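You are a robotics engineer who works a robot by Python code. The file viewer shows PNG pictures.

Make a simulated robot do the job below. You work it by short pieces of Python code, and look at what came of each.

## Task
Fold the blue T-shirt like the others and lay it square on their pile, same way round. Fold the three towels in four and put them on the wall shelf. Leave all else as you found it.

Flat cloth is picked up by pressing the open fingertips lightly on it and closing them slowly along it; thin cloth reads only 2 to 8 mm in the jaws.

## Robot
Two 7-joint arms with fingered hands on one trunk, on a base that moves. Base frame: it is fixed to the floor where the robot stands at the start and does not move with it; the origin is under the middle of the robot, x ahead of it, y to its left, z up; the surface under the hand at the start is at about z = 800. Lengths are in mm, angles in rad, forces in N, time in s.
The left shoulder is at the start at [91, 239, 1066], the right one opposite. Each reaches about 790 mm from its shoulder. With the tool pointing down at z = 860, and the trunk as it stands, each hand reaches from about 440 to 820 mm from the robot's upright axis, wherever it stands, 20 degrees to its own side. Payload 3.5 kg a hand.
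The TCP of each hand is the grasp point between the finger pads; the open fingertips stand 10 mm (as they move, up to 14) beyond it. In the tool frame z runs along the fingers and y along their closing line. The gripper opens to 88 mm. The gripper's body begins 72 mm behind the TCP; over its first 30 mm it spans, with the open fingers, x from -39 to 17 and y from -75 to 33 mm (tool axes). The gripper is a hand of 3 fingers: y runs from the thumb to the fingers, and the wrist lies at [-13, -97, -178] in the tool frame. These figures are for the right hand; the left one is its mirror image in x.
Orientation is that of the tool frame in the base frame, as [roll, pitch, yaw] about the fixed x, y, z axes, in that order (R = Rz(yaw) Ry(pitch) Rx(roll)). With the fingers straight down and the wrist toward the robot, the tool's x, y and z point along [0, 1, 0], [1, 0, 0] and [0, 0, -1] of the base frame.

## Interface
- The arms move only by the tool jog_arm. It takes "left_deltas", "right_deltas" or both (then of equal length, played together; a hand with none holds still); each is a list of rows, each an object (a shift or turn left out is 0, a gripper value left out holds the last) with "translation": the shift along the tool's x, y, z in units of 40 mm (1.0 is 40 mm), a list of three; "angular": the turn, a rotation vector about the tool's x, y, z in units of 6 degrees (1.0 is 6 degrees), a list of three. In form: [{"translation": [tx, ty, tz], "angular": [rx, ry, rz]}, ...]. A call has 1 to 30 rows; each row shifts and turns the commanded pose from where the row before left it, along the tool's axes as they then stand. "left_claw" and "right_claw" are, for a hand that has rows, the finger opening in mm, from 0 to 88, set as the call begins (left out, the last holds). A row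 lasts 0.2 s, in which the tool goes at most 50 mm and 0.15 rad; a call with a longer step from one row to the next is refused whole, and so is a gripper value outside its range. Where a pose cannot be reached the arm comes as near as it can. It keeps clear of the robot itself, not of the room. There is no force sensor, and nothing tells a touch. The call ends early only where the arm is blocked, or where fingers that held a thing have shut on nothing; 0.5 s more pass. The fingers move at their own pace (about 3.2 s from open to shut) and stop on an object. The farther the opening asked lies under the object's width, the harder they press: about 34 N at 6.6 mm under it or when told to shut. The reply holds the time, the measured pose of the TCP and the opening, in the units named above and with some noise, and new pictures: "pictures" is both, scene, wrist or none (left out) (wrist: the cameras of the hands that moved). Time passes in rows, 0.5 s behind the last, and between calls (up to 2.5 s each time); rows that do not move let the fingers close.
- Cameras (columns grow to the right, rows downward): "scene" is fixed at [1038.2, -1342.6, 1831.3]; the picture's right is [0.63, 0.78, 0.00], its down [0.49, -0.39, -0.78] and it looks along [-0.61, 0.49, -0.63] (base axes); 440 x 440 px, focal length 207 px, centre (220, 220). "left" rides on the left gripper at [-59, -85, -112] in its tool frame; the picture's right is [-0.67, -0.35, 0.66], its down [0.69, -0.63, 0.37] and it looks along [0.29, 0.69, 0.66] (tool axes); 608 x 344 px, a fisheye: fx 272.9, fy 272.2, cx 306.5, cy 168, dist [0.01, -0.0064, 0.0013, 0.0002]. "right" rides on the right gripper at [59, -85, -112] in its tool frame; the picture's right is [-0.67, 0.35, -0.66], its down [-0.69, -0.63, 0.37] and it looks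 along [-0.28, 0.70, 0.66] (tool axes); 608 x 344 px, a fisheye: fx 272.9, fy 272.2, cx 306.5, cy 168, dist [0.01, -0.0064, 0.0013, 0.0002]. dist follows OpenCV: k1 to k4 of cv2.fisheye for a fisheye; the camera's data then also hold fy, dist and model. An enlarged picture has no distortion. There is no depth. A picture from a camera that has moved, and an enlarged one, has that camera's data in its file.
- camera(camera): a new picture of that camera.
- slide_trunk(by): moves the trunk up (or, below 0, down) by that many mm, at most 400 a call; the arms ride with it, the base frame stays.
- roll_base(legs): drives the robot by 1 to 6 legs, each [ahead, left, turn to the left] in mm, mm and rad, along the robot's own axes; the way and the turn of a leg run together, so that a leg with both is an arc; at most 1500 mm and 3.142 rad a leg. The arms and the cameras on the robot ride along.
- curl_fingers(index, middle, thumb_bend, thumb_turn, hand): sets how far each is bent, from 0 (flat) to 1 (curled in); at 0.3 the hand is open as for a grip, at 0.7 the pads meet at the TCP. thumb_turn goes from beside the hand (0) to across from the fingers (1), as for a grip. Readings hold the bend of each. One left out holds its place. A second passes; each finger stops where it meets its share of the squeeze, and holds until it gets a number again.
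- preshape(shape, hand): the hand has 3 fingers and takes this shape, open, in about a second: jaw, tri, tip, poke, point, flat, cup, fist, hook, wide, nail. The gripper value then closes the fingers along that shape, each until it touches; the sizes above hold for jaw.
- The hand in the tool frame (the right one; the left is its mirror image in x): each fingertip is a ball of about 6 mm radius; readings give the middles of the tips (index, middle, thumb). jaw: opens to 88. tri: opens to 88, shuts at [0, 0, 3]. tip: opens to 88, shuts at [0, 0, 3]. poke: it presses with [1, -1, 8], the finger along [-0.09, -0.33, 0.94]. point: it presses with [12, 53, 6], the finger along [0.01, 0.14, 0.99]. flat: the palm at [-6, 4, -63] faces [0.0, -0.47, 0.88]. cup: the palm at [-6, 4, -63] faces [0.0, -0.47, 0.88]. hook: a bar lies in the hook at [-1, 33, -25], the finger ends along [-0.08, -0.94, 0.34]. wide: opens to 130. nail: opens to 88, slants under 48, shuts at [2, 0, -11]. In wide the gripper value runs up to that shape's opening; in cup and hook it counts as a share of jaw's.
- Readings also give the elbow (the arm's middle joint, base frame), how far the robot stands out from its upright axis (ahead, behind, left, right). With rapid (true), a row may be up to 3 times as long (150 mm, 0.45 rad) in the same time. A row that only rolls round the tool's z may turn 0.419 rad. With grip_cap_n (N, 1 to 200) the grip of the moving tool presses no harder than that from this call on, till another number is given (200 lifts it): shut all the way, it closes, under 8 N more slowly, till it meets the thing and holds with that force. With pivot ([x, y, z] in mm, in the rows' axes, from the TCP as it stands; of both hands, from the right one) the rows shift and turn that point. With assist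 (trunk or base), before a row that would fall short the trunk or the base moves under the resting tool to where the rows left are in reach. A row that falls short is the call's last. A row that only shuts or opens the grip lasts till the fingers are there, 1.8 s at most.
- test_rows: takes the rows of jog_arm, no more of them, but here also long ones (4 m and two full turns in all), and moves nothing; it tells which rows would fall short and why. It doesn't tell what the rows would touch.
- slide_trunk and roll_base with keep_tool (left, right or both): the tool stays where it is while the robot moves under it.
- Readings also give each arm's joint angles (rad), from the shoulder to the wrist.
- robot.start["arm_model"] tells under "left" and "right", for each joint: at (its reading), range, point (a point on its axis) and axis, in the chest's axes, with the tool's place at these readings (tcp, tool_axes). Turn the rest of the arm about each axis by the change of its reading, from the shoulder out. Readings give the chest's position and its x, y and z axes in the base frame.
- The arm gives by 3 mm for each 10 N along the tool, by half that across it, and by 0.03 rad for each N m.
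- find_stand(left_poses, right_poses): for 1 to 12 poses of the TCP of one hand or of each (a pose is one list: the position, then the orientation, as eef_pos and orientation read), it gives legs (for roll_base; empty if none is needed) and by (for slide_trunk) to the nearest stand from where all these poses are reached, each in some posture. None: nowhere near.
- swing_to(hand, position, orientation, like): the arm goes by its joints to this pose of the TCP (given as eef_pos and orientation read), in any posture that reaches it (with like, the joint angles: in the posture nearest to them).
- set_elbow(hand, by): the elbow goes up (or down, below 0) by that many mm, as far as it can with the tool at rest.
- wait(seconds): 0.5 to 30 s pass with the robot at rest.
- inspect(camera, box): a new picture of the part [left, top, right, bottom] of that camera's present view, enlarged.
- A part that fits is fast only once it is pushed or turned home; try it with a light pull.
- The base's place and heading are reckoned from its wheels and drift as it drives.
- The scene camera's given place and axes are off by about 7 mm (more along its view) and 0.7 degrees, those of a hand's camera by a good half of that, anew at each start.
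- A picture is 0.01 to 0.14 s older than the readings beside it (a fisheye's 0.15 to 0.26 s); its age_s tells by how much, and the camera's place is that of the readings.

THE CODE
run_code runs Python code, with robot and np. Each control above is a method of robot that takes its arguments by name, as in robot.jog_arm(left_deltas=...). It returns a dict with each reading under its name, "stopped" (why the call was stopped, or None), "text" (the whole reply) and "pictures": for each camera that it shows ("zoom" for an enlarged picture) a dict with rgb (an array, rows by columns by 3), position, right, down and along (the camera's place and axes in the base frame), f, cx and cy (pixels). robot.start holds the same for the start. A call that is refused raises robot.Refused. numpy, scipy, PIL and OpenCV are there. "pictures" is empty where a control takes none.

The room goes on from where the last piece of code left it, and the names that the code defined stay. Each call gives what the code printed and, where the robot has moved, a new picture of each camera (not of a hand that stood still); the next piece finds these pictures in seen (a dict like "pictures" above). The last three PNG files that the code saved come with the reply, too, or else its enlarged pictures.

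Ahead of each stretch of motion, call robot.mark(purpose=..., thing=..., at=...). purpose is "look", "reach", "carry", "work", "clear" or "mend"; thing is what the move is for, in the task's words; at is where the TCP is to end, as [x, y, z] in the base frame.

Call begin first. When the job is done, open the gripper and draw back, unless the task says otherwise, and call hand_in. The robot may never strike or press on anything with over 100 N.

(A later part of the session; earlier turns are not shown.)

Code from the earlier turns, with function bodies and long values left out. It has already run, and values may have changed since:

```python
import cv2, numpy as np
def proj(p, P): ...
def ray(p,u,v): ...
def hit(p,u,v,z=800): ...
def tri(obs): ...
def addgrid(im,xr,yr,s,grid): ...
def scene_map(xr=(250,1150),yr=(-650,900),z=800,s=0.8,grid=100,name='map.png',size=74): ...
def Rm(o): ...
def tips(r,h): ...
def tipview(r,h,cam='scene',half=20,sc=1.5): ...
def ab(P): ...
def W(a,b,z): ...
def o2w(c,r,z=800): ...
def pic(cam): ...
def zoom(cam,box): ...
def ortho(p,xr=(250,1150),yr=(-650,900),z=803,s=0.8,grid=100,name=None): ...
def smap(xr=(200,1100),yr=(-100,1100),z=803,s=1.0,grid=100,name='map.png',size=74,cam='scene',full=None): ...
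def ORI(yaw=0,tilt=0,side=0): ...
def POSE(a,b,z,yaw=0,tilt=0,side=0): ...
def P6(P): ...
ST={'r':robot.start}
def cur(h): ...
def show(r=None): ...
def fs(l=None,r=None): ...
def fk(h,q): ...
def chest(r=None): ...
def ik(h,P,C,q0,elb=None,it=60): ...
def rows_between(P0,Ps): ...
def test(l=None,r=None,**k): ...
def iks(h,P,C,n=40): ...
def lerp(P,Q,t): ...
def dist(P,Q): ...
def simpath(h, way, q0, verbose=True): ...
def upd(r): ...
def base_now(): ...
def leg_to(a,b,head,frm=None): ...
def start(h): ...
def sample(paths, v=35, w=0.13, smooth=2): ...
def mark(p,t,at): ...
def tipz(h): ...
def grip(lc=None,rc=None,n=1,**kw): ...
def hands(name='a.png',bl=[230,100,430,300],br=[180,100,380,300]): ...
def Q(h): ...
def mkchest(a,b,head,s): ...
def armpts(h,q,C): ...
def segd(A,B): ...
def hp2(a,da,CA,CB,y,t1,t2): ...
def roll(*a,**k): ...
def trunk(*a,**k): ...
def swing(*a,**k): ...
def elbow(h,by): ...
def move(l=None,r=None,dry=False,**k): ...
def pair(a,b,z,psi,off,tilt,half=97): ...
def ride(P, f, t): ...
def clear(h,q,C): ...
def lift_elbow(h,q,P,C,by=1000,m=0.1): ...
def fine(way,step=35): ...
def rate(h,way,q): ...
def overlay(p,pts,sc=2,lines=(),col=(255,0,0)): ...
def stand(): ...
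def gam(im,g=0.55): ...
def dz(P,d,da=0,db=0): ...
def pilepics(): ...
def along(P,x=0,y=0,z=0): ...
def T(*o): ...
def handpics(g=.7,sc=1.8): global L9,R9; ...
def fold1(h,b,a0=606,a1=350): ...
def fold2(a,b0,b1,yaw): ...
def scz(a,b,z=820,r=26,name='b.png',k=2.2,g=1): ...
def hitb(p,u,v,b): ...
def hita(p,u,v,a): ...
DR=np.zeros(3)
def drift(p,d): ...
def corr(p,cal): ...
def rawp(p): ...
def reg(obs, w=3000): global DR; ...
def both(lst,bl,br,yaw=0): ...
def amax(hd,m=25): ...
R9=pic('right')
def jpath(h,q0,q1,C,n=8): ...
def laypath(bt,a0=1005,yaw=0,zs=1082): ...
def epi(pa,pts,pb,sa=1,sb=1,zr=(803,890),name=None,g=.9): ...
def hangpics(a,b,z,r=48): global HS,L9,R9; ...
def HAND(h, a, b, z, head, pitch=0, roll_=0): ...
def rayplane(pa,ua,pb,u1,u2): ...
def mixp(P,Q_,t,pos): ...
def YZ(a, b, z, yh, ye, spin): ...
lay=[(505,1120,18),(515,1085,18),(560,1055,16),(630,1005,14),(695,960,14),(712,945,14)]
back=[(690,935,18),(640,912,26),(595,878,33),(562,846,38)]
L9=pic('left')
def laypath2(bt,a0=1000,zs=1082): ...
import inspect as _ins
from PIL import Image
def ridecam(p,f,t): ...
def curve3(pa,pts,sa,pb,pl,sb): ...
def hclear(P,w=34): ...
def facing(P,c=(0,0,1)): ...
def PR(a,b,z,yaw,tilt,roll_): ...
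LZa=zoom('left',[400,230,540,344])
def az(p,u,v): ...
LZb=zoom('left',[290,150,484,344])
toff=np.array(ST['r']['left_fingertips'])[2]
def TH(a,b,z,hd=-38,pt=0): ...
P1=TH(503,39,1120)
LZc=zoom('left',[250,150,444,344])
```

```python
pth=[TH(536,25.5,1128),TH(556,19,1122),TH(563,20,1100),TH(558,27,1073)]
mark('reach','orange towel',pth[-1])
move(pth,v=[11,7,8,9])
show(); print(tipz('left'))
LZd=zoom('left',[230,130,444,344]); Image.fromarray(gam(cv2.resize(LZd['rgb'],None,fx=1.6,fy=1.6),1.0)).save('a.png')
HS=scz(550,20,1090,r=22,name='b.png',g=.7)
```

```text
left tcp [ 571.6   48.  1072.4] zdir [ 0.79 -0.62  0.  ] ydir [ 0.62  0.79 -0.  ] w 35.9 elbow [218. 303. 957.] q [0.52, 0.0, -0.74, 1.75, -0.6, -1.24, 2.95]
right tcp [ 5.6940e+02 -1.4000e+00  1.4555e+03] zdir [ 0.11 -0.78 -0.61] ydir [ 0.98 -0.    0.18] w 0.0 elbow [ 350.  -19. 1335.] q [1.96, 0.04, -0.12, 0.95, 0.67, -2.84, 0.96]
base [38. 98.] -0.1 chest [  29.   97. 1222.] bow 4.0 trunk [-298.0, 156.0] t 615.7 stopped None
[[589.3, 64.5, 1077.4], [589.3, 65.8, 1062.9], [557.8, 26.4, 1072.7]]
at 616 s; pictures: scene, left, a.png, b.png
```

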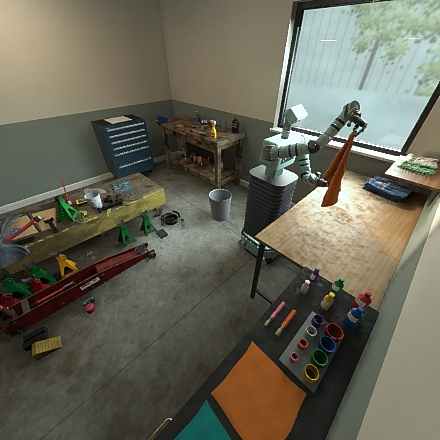

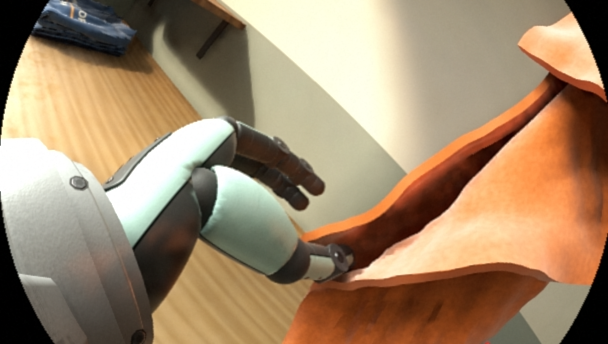

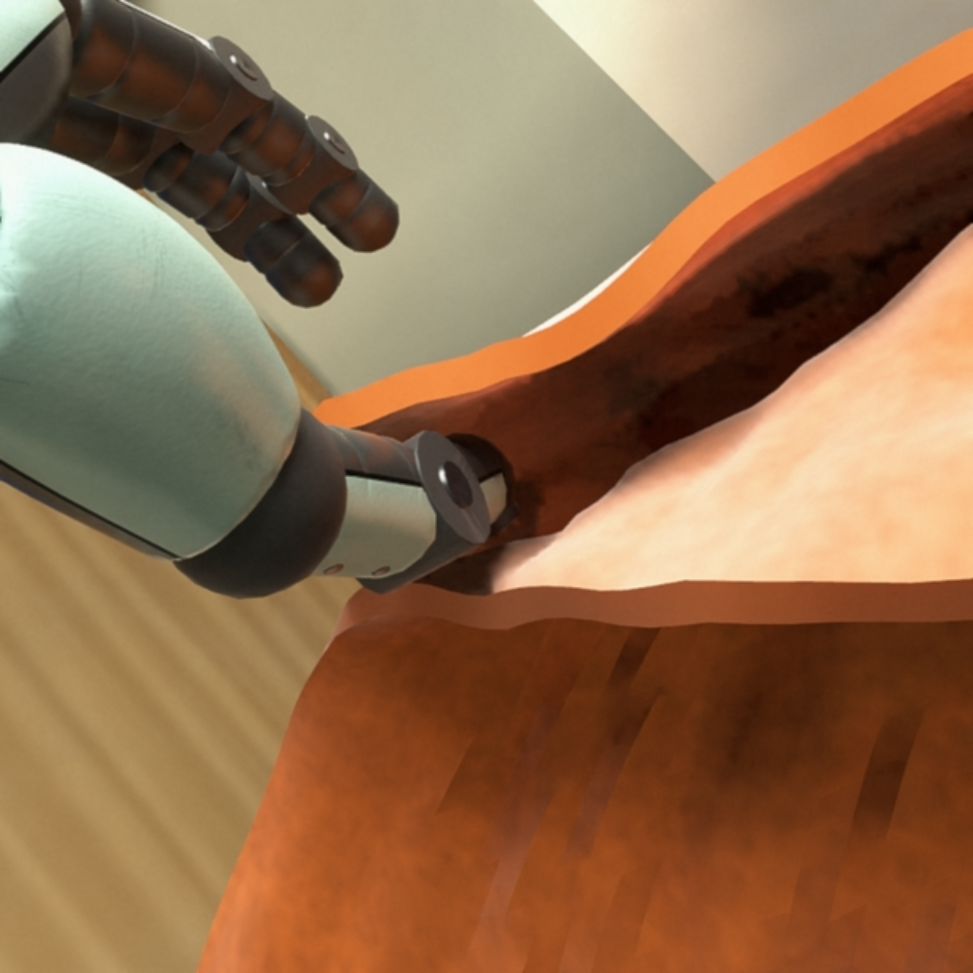

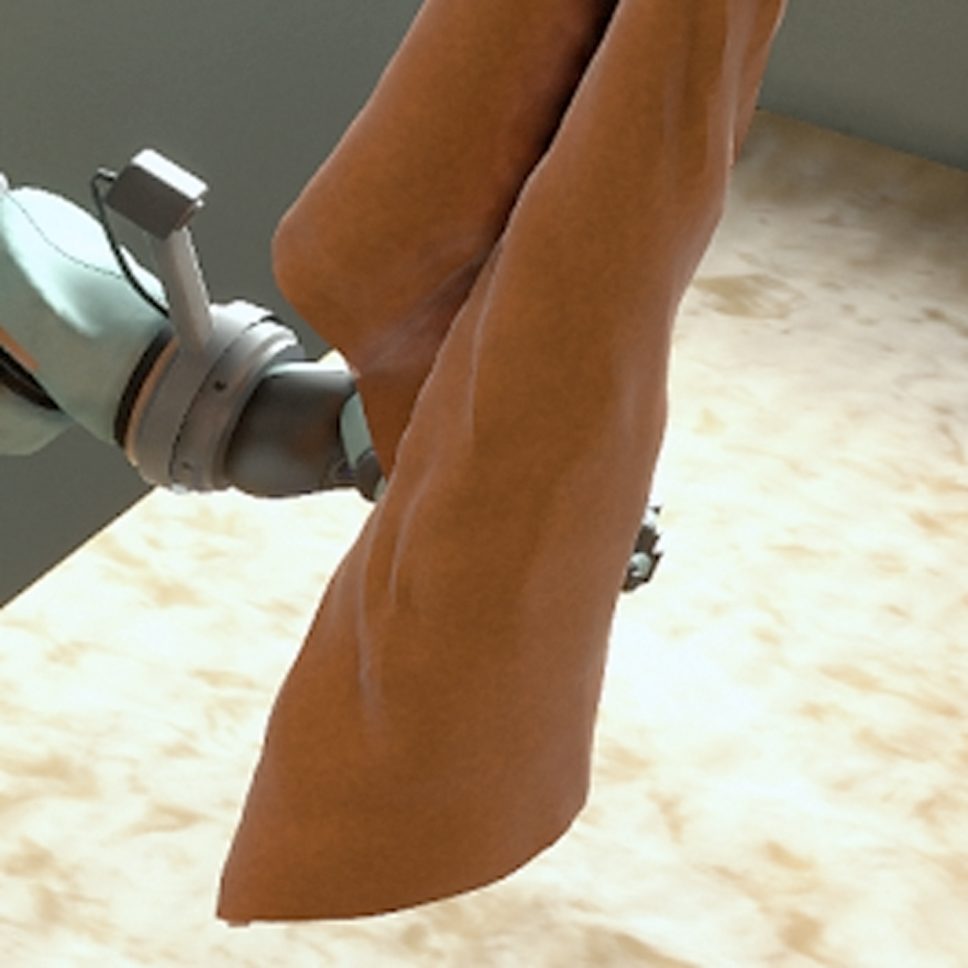

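```python
grip(lc=0,n=1,grip_cap_n=15)
show(); print(tipz('left'))
LZd=zoom('left',[230,130,444,344]); Image.fromarray(gam(cv2.resize(LZd['rgb'],None,fx=1.6,fy=1.6),.9)).save('a.png')
print(lay, back)
```

```text
left tcp [ 571.8   48.  1072.5] zdir [ 0.79 -0.62  0.01] ydir [ 0.62  0.79 -0.01] w 0.0 elbow [218. 303. 957.] q [0.52, 0.0, -0.74, 1.75, -0.6, -1.24, 2.95]
right tcp [ 569.5   -1.5 1455.4] zdir [ 0.11 -0.78 -0.61] ydir [ 0.98 -0.    0.18] w 0.0 elbow [ 350.  -19. 1335.] q [1.96, 0.04, -0.12, 0.95, 0.67, -2.84, 0.96]
base [38. 98.] -0.1 chest [  29.   96. 1222.] bow 4.0 trunk [-298.0, 156.0] t 619.6 stopped None
[[575.9, 47.7, 1077.8], [576.4, 47.0, 1063.8], [569.4, 37.3, 1073.4]]
[(505, 1120, 18), (515, 1085, 18), (560, 1055, 16), (630, 1005, 14), (695, 960, 14), (712, 945, 14)] [(690, 935, 18), (640, 912, 26), (595, 878, 33), (562, 846, 38)]
at 620 s; pictures: scene, left, a.png
```

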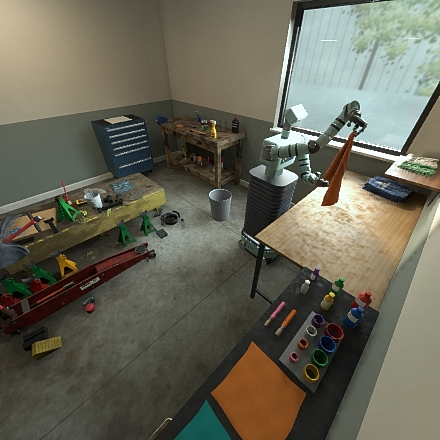

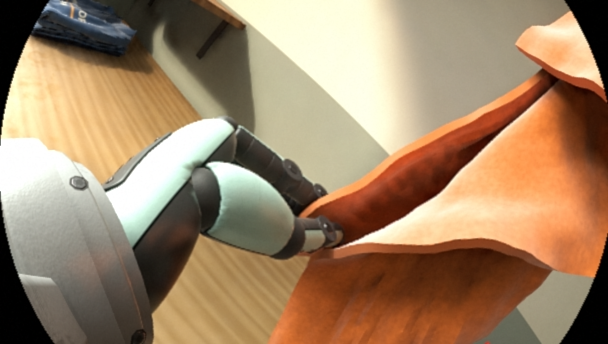

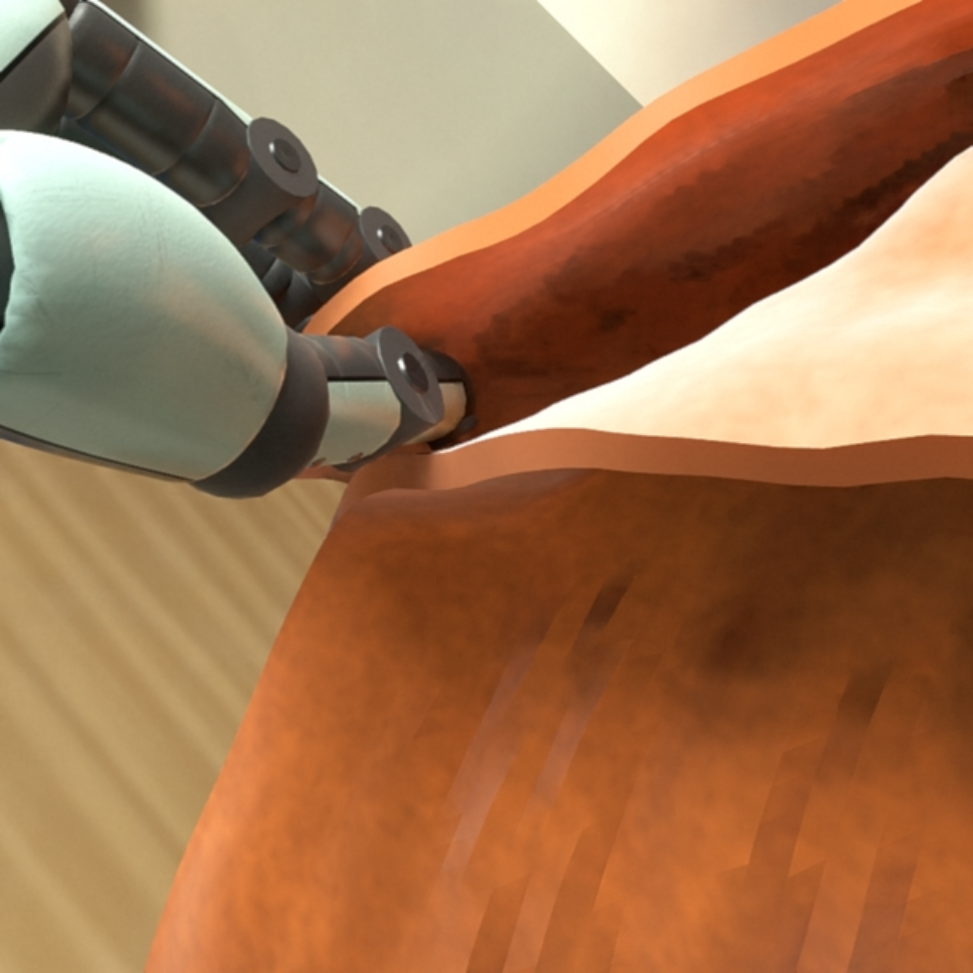

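```python
L0_=start('left'); R0_=start('right')
LE=POSE(545,322,1200,0,15); RE=POSE(545,-58,1200,0,15,26)
lw=[mixp(L0_,LE,.18,(562,140,1078)),mixp(L0_,LE,.48,(552,240,1115)),mixp(L0_,LE,.78,(546,302,1165)),LE]
rw=[mixp(R0_,RE,.22,(566,-20,1422)),mixp(R0_,RE,.5,(556,-45,1362)),mixp(R0_,RE,.78,(548,-56,1283)),RE]
print([round(dist(a,b)[0]) for a,b in zip(lw,rw)])
simpath('left',[(start('left'),chest())]+[(P,chest()) for P in lw],Q('left'))
simpath('right',[(start('right'),chest())]+[(P,chest()) for P in rw],Q('right'))
if move(lw,rw,dry=True,v=24,w=.12):
    mark('work','orange towel',LE)
    move(lw,rw,v=24,w=.12,hold=1)
    show(); hangpics(545,130,1080,r=44)
```

```text
[379, 377, 377, 380]
  left [ 572.   49. 1073.] q [ 0.52  0.01 -0.73  1.75 -0.6  -1.24  2.95] elb [219. 303. 958.] margin 0.05 err 0.0
  left [ 562.  140. 1078.] q [ 0.48  0.32 -0.63  2.07 -0.14 -1.3   2.53] elb [219. 400. 964.] margin 0.18 err 0.0
  left [ 552.  240. 1115.] q [ 0.59  0.74 -0.41  2.28  0.63 -1.54  2.12] elb [ 243.  510. 1040.] margin 0.23 err 0.0
  left [ 546.  302. 1165.] q [ 0.84  1.05 -0.35  2.22  1.24 -1.75  1.8 ] elb [ 265.  561. 1145.] margin 0.23 err 0.0
  left [ 545.  322. 1200.] q [ 1.09  1.12 -0.46  2.11  1.55 -1.97  1.6 ] elb [ 288.  556. 1206.] margin 0.32 err 0.0
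  right [ 570.   -0. 1455.] q [ 1.96  0.05 -0.15  0.92  0.68 -2.81  0.96] elb [ 350.  -21. 1336.] margin 0.05 err 0.3
  right [ 566.  -20. 1422.] q [ 1.83 -0.07  0.2   1.22  0.51 -2.83  0.92] elb [ 356.  -11. 1291.] margin 0.03 err 0.3
  right [ 556.  -45. 1362.] q [ 1.69 -0.22  0.5   1.61  0.47 -2.83  0.86] elb [ 351.    8. 1236.] margin 0.03 err 0.0
  right [ 548.  -56. 1283.] q [ 1.52 -0.36  0.72  1.94  0.61 -2.79  0.83] elb [ 334.   25. 1180.] margin 0.03 err 0.0
  right [ 545.  -58. 1200.] q [ 1.2  -0.37  0.72  2.11  1.01 -2.74  0.98] elb [ 315.    2. 1098.] margin 0.03 err 0.6
16 rows: right hand would fall short: row 7, 8, 9, 10, 11, 12, 13, 14, 15, 16 (row 7: the arm would meet the robot's body; short by 15.0 mm and 0.087 rad; another posture of the arm reaches the last pose; with assist the robot looks for a place from which the rows are in reach)
at 621 s; pictures: scene
```

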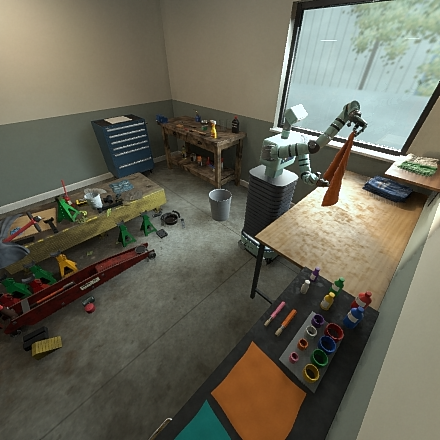

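```python
LE=POSE(560,322,1180,0,22); RE=POSE(560,-58,1180,0,24,26)
Rm1=POSE(585,-45,1400,-8,52,5)
lw=[mixp(L0_,LE,.15,(570,115,1078)),mixp(L0_,LE,.35,(565,165,1085)),mixp(L0_,LE,.6,(562,255,1110)),mixp(L0_,LE,.85,(560,306,1150)),LE]
rw=[mixp(R0_,Rm1,.5,(580,-25,1432)),Rm1,mixp(Rm1,RE,.35,(580,-55,1328)),mixp(Rm1,RE,.7,(570,-58,1252)),RE]
print([round(dist(a,b)[0]) for a,b in zip(lw,rw)])
simpath('left',[(start('left'),chest())]+[(P,chest()) for P in lw],Q('left'))
simpath('right',[(start('right'),chest())]+[(P,chest()) for P in rw],Q('right'))
move(lw,rw,dry=True,v=24,w=.12)
```

```text
[381, 379, 379, 378, 380]
  left [ 572.   49. 1073.] q [ 0.52  0.01 -0.73  1.75 -0.6  -1.24  2.95] elb [219. 303. 958.] margin 0.05 err 0.0
  left [ 570.  115. 1078.] q [ 0.51  0.23 -0.66  1.98 -0.26 -1.28  2.61] elb [224. 373. 961.] margin 0.18 err 0.0
  left [ 565.  165. 1085.] q [ 0.55  0.45 -0.59  2.14  0.12 -1.42  2.3 ] elb [240. 433. 988.] margin 0.37 err 0.0
  left [ 562.  255. 1110.] q [ 0.63  0.81 -0.45  2.24  0.65 -1.53  1.98] elb [ 248.  523. 1059.] margin 0.27 err 0.0
  left [ 560.  306. 1150.] q [ 0.82  1.04 -0.42  2.21  1.08 -1.67  1.7 ] elb [ 263.  560. 1140.] margin 0.27 err 0.0
  left [ 560.  322. 1180.] q [ 0.99  1.1  -0.47  2.15  1.29 -1.81  1.55] elb [ 278.  560. 1182.] margin 0.32 err 0.0
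  right [ 570.   -0. 1455.] q [ 1.96  0.05 -0.15  0.92  0.68 -2.81  0.96] elb [ 350.  -21. 1336.] margin 0.05 err 0.3
  right [ 580.  -25. 1432.] q [ 1.66  0.15 -0.09  1.54  0.7  -2.61  1.06] elb [ 382.  -77. 1258.] margin 0.06 err 0.0
  right [ 585.  -45. 1400.] q [ 1.31  0.33 -0.11  1.97  0.63 -2.1   1.17] elb [ 380. -160. 1169.] margin 0.32 err 0.0
  right [ 580.  -55. 1328.] q [ 1.14  0.26  0.02  2.07  0.82 -2.15  1.18] elb [ 362. -161. 1114.] margin 0.44 err 0.0
  right [ 570.  -58. 1252.] q [ 0.96  0.2   0.12  2.13  1.   -2.16  1.18] elb [ 334. -163. 1061.] margin 0.38 err 0.0
  right [ 560.  -58. 1180.] q [ 0.79  0.17  0.17  2.13  1.13 -2.09  1.12] elb [ 298. -167. 1017.] margin 0.37 err 0.0
20 rows: every row is in reach
at 621 s; pictures: scene
```

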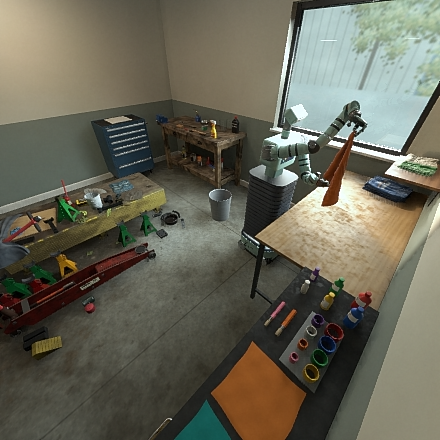

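```python
mark('work','orange towel',LE)
move(lw,rw,v=24,w=.12,hold=1)
show(); hangpics(560,130,1050,r=40)
```

```text
left tcp [ 559.7  321.2 1179.4] zdir [ 0.37 -0.   -0.93] ydir [0.93 0.   0.37] w 0.0 elbow [ 277.  563. 1187.] q [1.0, 1.12, -0.48, 2.17, 1.29, -1.81, 1.58]
right tcp [ 559.   -58.6 1179.9] zdir [ 0.37  0.44 -0.82] ydir [0.91 0.   0.41] w 0.0 elbow [ 296. -187. 1020.] q [0.77, 0.24, 0.14, 2.15, 1.17, -2.05, 1.17]
base [38. 98.] -0.1 chest [  29.   97. 1223.] bow 3.9 trunk [-298.0, 156.0] t 626.0 stopped None
at 626 s; pictures: scene, right, left, b.png, c.png
```

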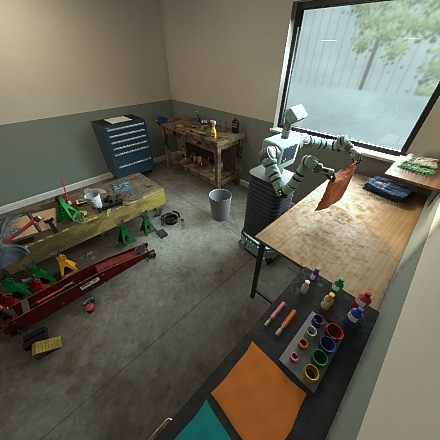

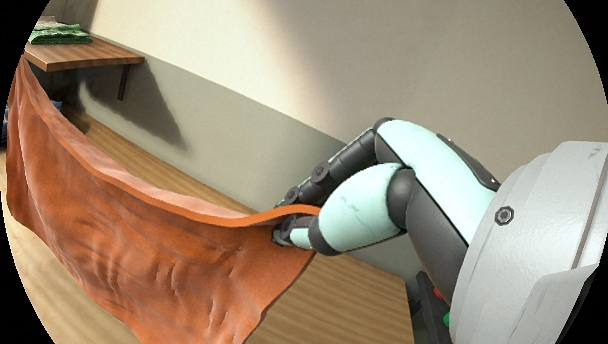

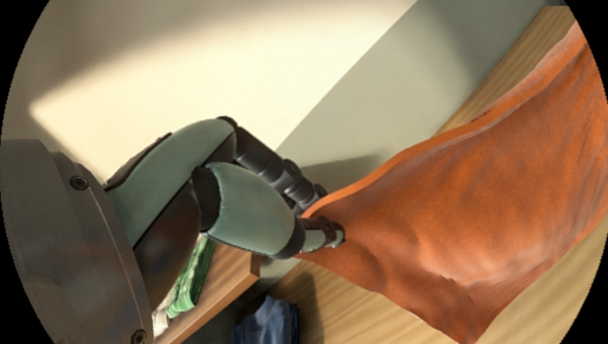

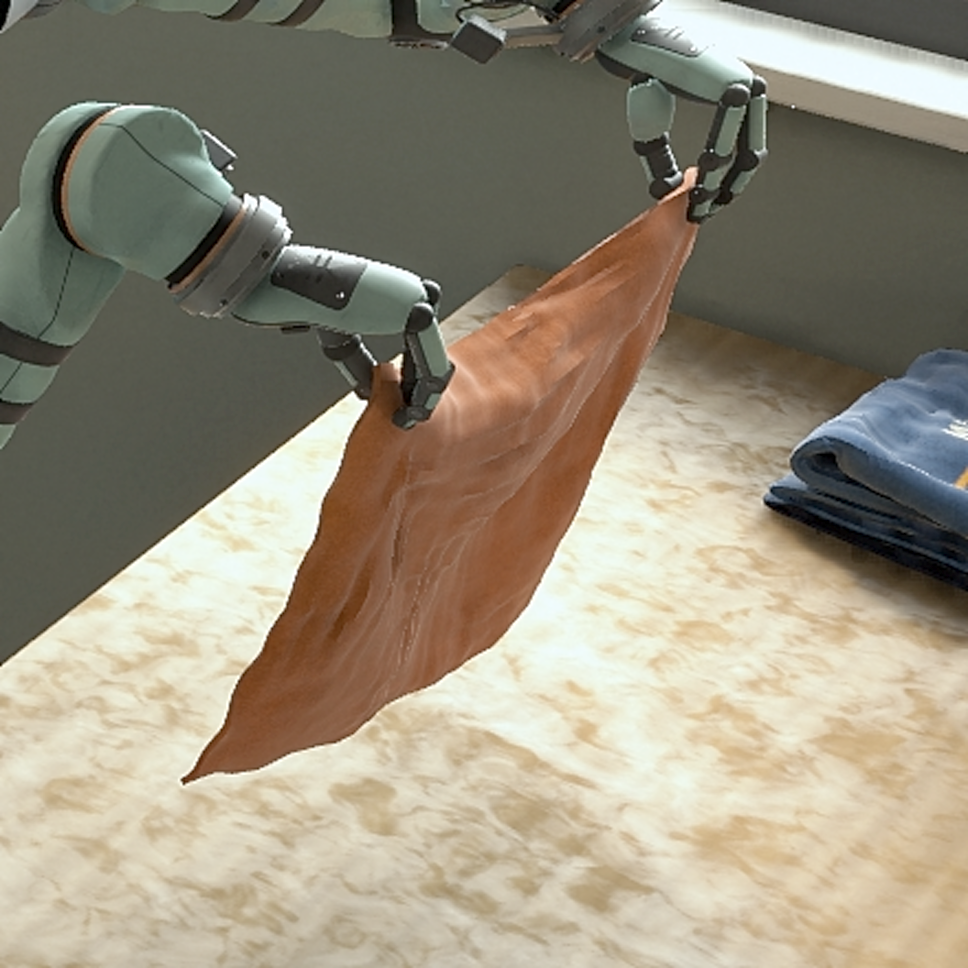

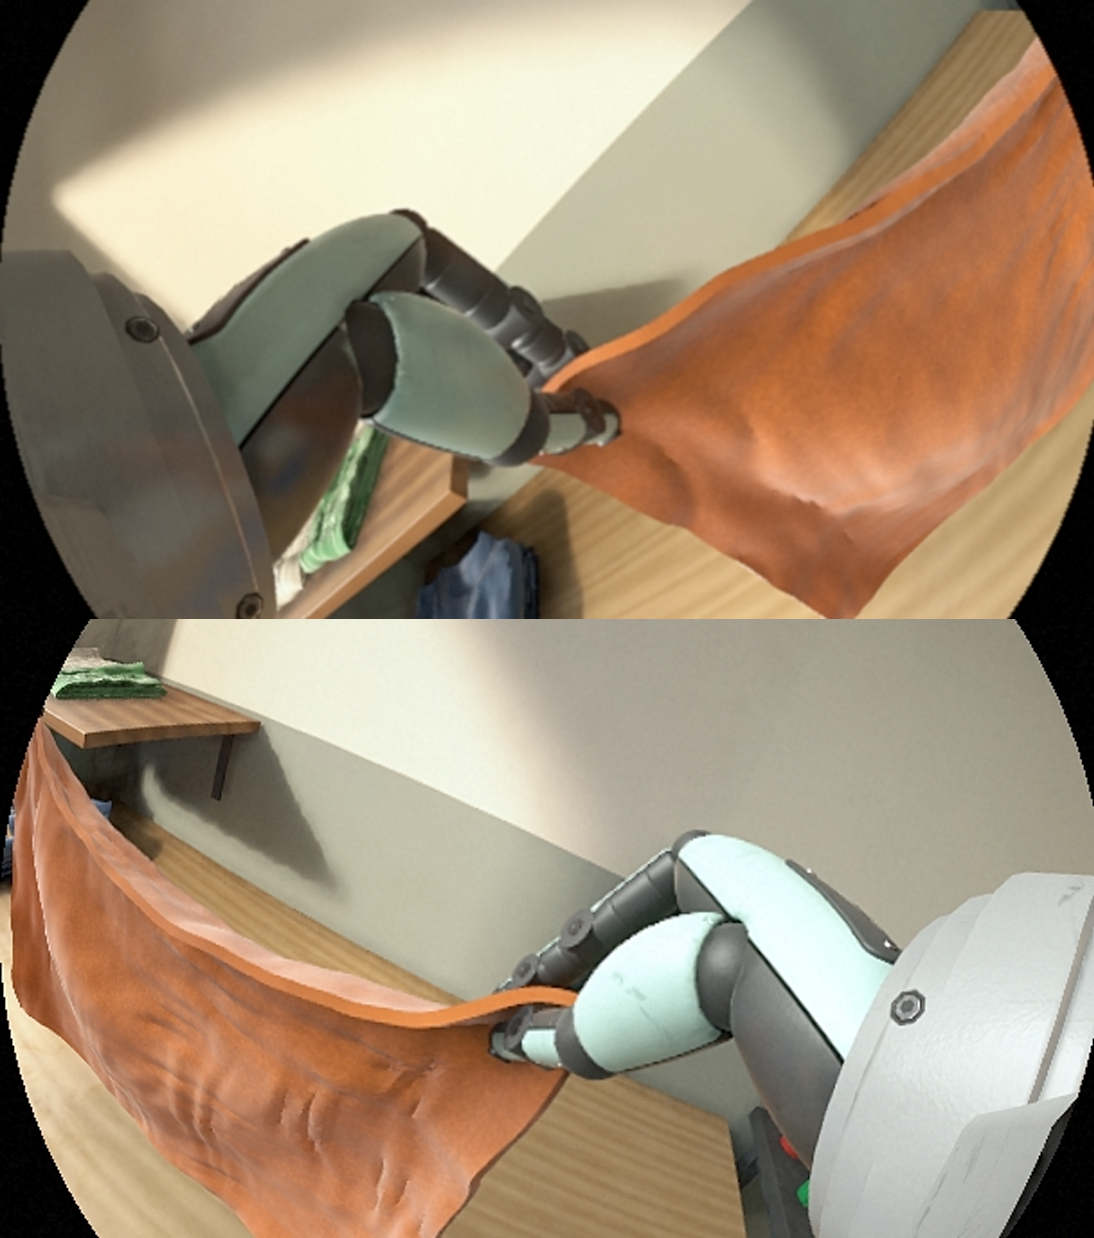

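```python
print('right low',[ab(hitb(HS,183/2.2,782/2.2,b)).round().tolist() for b in (-90,-75,-60)])
print('left low',T((L9,843/1.8,622/1.8),(R9,18/1.8,(1005-619)/1.8)))
def both2(lst,bl,br,side): return [POSE(a,bl,z,0,t) for a,z,t in lst],[POSE(a,br,z,0,t,side) for a,z,t in lst]
lw,rw=both2(lay,325,-60,26)
simpath('left',[(start('left'),chest())]+[(P,chest()) for P in lw],Q('left'))
simpath('right',[(start('right'),chest())]+[(P,chest()) for P in rw],Q('right'))
move(lw,rw,dry=True,v=[26,16,18,24,24,14])
```

```text
right low [[500.0, -144.0, 920.0], [497.0, -129.0, 910.0], [494.0, -113.0, 900.0]]
left low ([543.0, 346.0, 906.0], 0.1)
  left [ 560.  322. 1180.] q [ 0.99  1.11 -0.48  2.15  1.28 -1.8   1.56] elb [ 277.  562. 1186.] margin 0.36 err 0.1
  left [ 505.  325. 1120.] q [ 0.81  1.19 -0.48  2.35  1.26 -1.81  1.68] elb [ 241.  584. 1168.] margin 0.16 err 0.0
  left [ 515.  325. 1085.] q [ 0.73  1.14 -0.52  2.32  1.11 -1.73  1.63] elb [ 237.  580. 1144.] margin 0.17 err 0.0
  left [ 560.  325. 1055.] q [ 0.76  1.04 -0.58  2.12  1.02 -1.61  1.49] elb [ 253.  561. 1125.] margin 0.29 err 0.0
  left [ 630.  325. 1005.] q [ 0.83  0.89 -0.66  1.76  0.9  -1.39  1.28] elb [ 282.  526. 1106.] margin 0.51 err 0.0
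  left [695. 325. 960.] q [ 0.92  0.74 -0.73  1.38  0.79 -1.12  1.09] elb [ 311.  484. 1098.] margin 0.87 err 0.0
  left [712. 325. 945.] q [ 0.94  0.69 -0.75  1.25  0.77 -1.04  1.04] elb [ 319.  469. 1097.] margin 1.09 err 0.0
  right [ 560.  -58. 1180.] q [ 0.77  0.23  0.13  2.13  1.15 -2.04  1.16] elb [ 296. -186. 1020.] margin 0.38 err 0.1
  right [ 505.  -60. 1120.] q [ 0.57  0.21  0.1   2.31  1.22 -2.15  1.25] elb [ 247. -190.  978.] margin 0.20 err 0.0
  right [ 515.  -60. 1085.] q [ 0.48  0.17  0.08  2.27  1.08 -1.97  1.08] elb [ 221. -183.  961.] margin 0.22 err 0.0
  right [ 560.  -60. 1055.] q [ 0.52  0.16  0.08  2.06  0.99 -1.79  0.93] elb [ 231. -179.  966.] margin 0.35 err 0.0
  right [ 630.  -60. 1005.] q [ 0.61  0.17  0.08  1.69  0.88 -1.5   0.72] elb [ 255. -176.  982.] margin 0.56 err 0.0
  right [695. -60. 960.] q [ 0.74  0.18  0.07  1.29  0.83 -1.18  0.49] elb [ 288. -172. 1009.] margin 0.57 err 0.0
  right [712. -60. 945.] q [ 0.79  0.19  0.06  1.15  0.83 -1.08  0.41] elb [ 299. -170. 1020.] margin 0.59 err 0.0
17 rows: every row is in reach
at 626 s; pictures: scene
```

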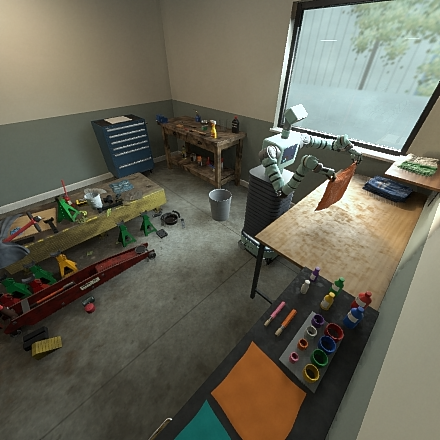

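```python
mark('work','orange towel',lw[-1])
move(lw,rw,v=[26,16,18,24,24,14])
show(); HS=scz(600,130,850,r=36,name='b.png',g=.8); handpics(.9)
```

```text
left tcp [712.1 324.1 944.8] zdir [ 0.24  0.   -0.97] ydir [0.97 0.   0.24] w 0.0 elbow [ 318.  472. 1096.] q [0.94, 0.7, -0.74, 1.28, 0.76, -1.06, 1.06]
right tcp [710.5 -60.4 944.5] zdir [ 0.22  0.44 -0.87] ydir [0.97 0.   0.24] w 0.0 elbow [ 295. -182. 1018.] q [0.77, 0.23, -0.0, 1.18, 0.86, -1.07, 0.46]
base [38. 98.] -0.1 chest [  30.   96. 1223.] bow 4.0 trunk [-298.0, 156.0] t 630.4 stopped None
at 631 s; pictures: scene, right, left, b.png, c.png
```

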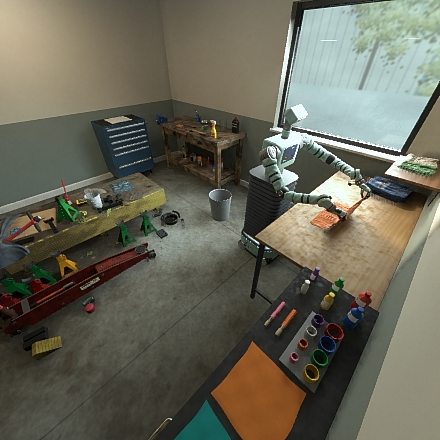

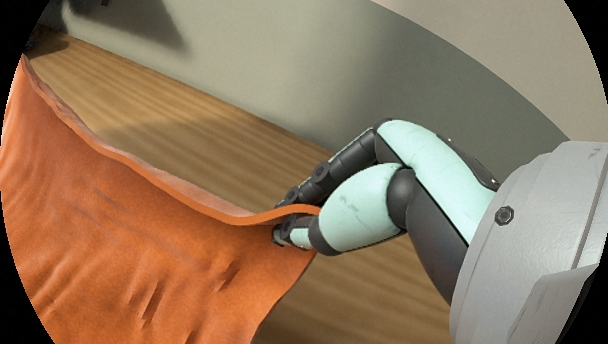

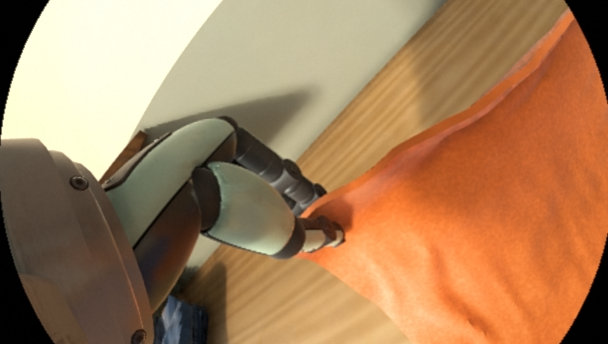

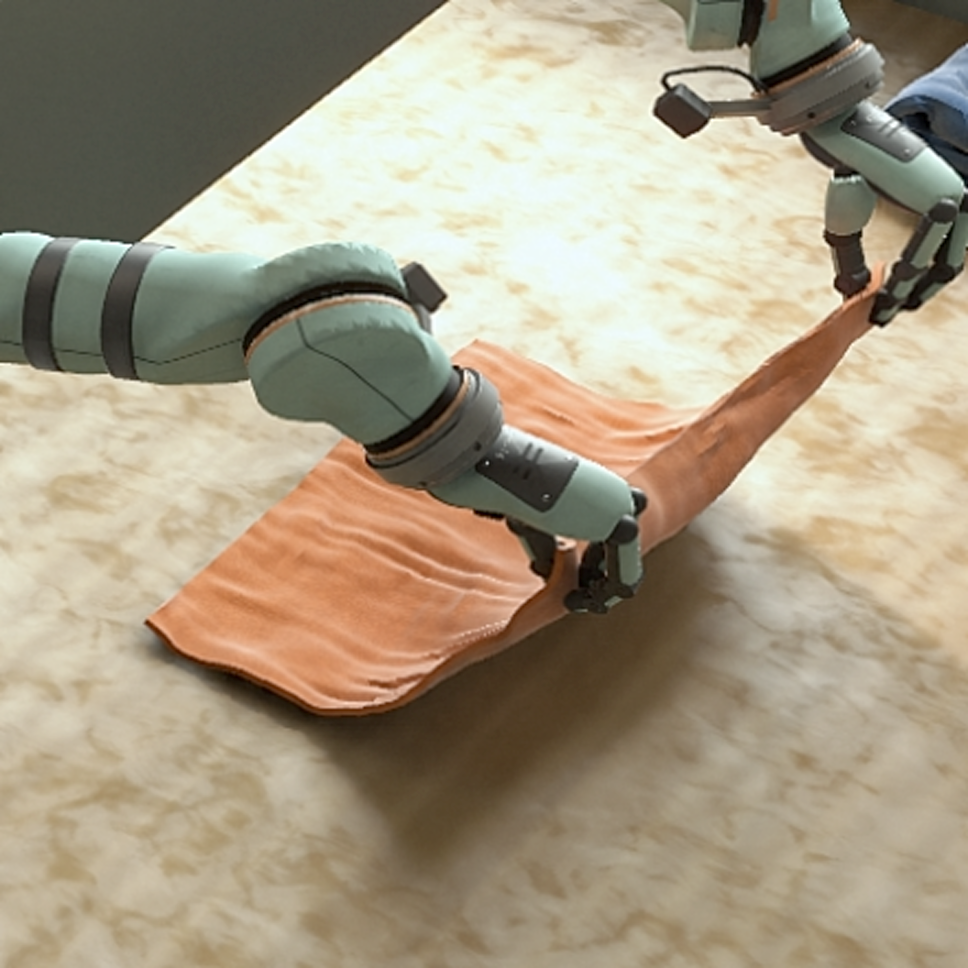

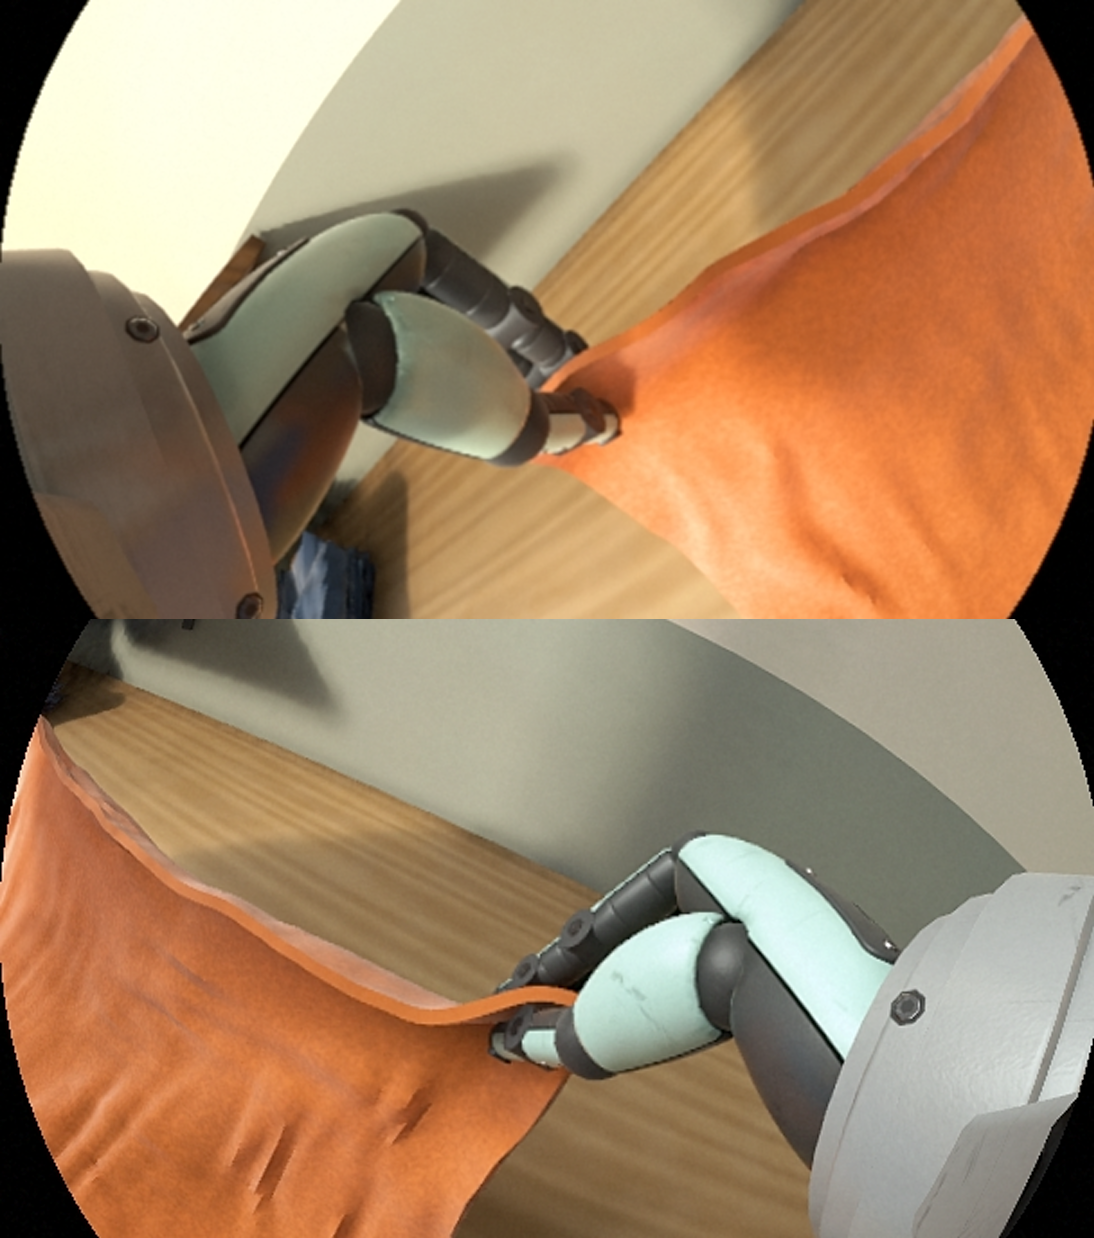

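```python
for uv in [(147,622),(200,575),(270,510),(340,440),(455,355),(477,341),(540,367),(620,400),(180,655),(250,680),(320,712)]:
    print(uv,ab(hit(HS,uv[0]/2.2,uv[1]/2.2,808)).round())
tp=list(tips(ST['r'],'right'))+list(tips(ST['r'],'left'))
Image.fromarray(gam(overlay(HS,tp,sc=2.2),.8)).save('b.png')
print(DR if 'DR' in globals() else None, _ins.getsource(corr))
```

```text
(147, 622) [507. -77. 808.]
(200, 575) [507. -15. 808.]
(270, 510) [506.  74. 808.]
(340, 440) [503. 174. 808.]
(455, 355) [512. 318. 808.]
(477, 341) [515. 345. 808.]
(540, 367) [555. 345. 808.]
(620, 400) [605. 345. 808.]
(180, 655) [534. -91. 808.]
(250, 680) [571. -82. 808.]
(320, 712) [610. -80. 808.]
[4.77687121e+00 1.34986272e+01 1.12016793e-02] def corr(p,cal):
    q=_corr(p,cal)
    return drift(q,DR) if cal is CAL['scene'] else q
at 631 s; pictures: b.png
```

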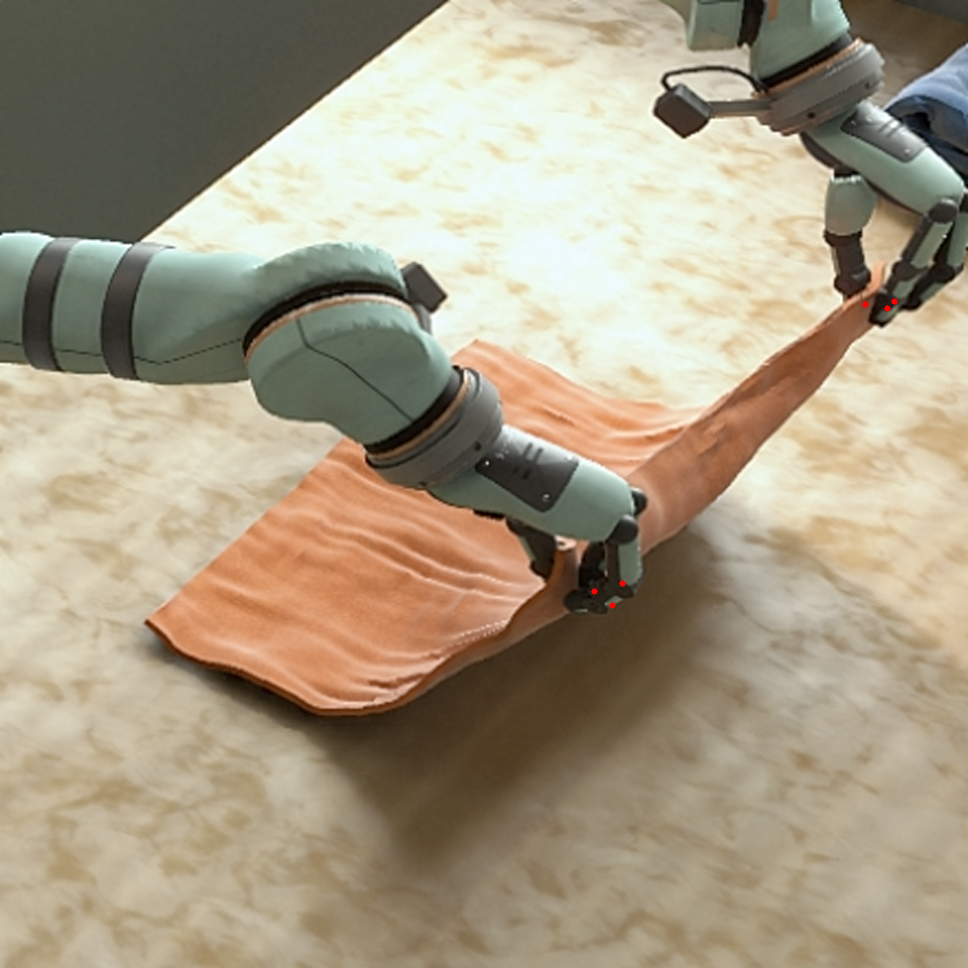

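```python
ims=[]
for h in ('right','left'):
    p=ab(cur(h)[0]); Zs=scz(p[0]-10,p[1],p[2]+25,r=9,name=None); globals()['Z'+h]=Zs
    ims.append(gam(overlay(Zs,list(tips(ST['r'],h)),sc=1.6),.6))
Image.fromarray(np.hstack(ims)).save('a.png')
print(tipz('right'),tipz('left'))
```

```text
[[710.5, -53.6, 944.5], [713.0, -65.3, 937.7], [701.7, -59.9, 937.6]] [[715.0, 318.8, 942.0], [714.6, 332.5, 940.9], [703.6, 323.3, 937.8]]
at 631 s; pictures: a.png
```

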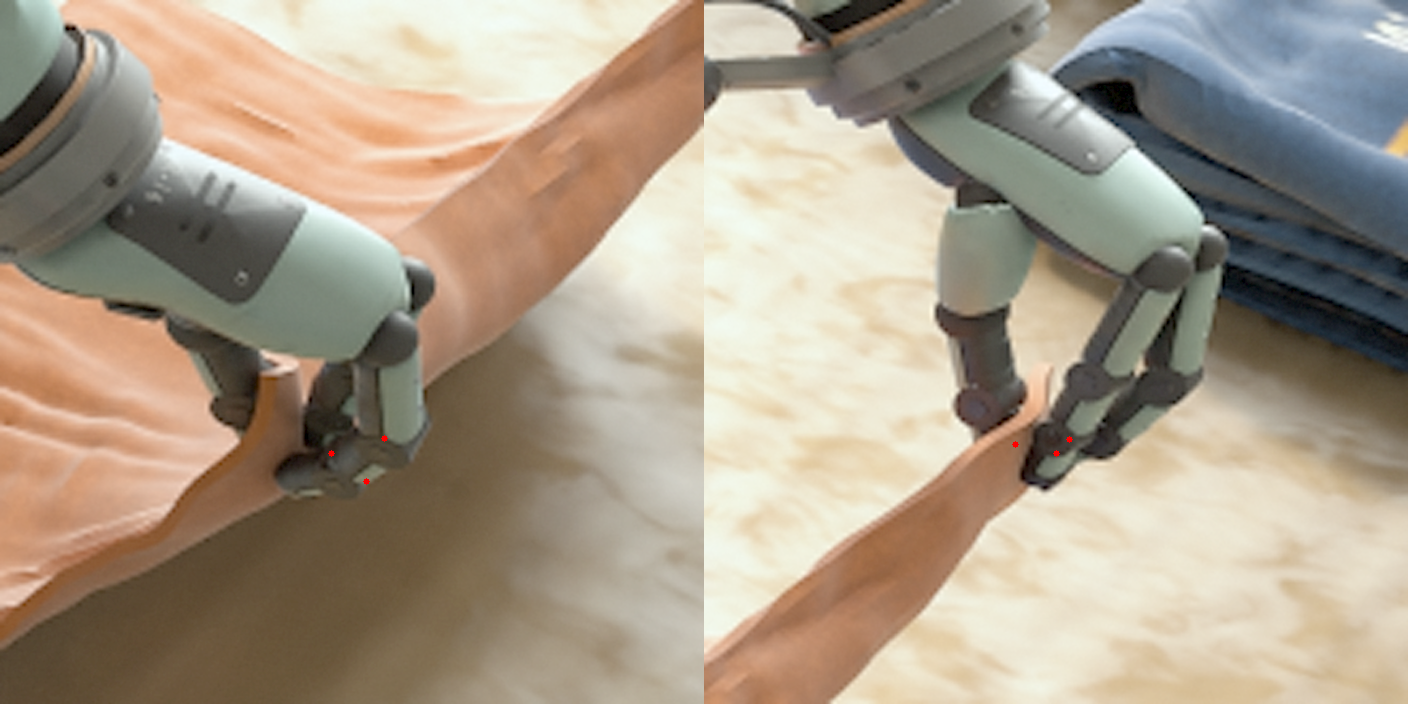

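```python
bk=[(690,935,18),(642,912,26),(598,880,33),(569,848,38)]
lw,rw=both2(bk,325,-60,24)
simpath('right',[(start('right'),chest())]+[(P,chest()) for P in rw+[POSE(546,-60,827,0,40,22)]],Q('right'))
mark('work','orange towel',lw[-1])
move(lw,rw,v=[14,20,20,14])
show(); HS=scz(570,130,830,r=32,name='b.png',g=.8); handpics(.9)
```

```text
right [712. -60. 945.] q [ 0.78  0.23 -0.    1.15  0.86 -1.06  0.45] elb [ 299. -181. 1021.] margin 0.63 err 0.1
  right [690. -60. 935.] q [ 0.67  0.21 -0.03  1.31  0.77 -1.01  0.46] elb [ 271. -183.  994.] margin 0.62 err 0.1
  right [642. -60. 912.] q [ 0.43  0.19 -0.06  1.53  0.7  -0.84  0.37] elb [ 208. -189.  954.] margin 0.59 err 0.0
  right [598. -60. 880.] q [ 0.24  0.19 -0.12  1.63  0.66 -0.58  0.21] elb [ 150. -195.  933.] margin 0.59 err 0.0
  right [569. -60. 848.] q [ 0.13  0.24 -0.21  1.6   0.65 -0.3   0.07] elb [ 116. -209.  929.] margin 0.61 err 0.0
  right [546. -60. 827.] q [ 0.06  0.22 -0.24  1.61  0.59 -0.18  0.  ] elb [  92. -204.  925.] margin 0.63 err 0.5
left tcp [569.1 324.  848.1] zdir [ 0.62 -0.   -0.79] ydir [0.79 0.01 0.62] w 0.0 elbow [151. 500. 979.] q [0.25, 0.65, -0.64, 1.73, -0.44, -0.8, 1.61]
right tcp [567.4 -60.7 848.2] zdir [ 0.56  0.4  -0.72] ydir [0.79 0.   0.61] w 0.0 elbow [ 114. -214.  930.] q [0.13, 0.26, -0.23, 1.62, 0.6, -0.3, 0.15]
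base [38. 98.] -0.1 chest [  28.   96. 1222.] bow 3.9 trunk [-298.0, 156.0] t 634.1 stopped None
at 634 s; pictures: scene, right, left, b.png, c.png
```

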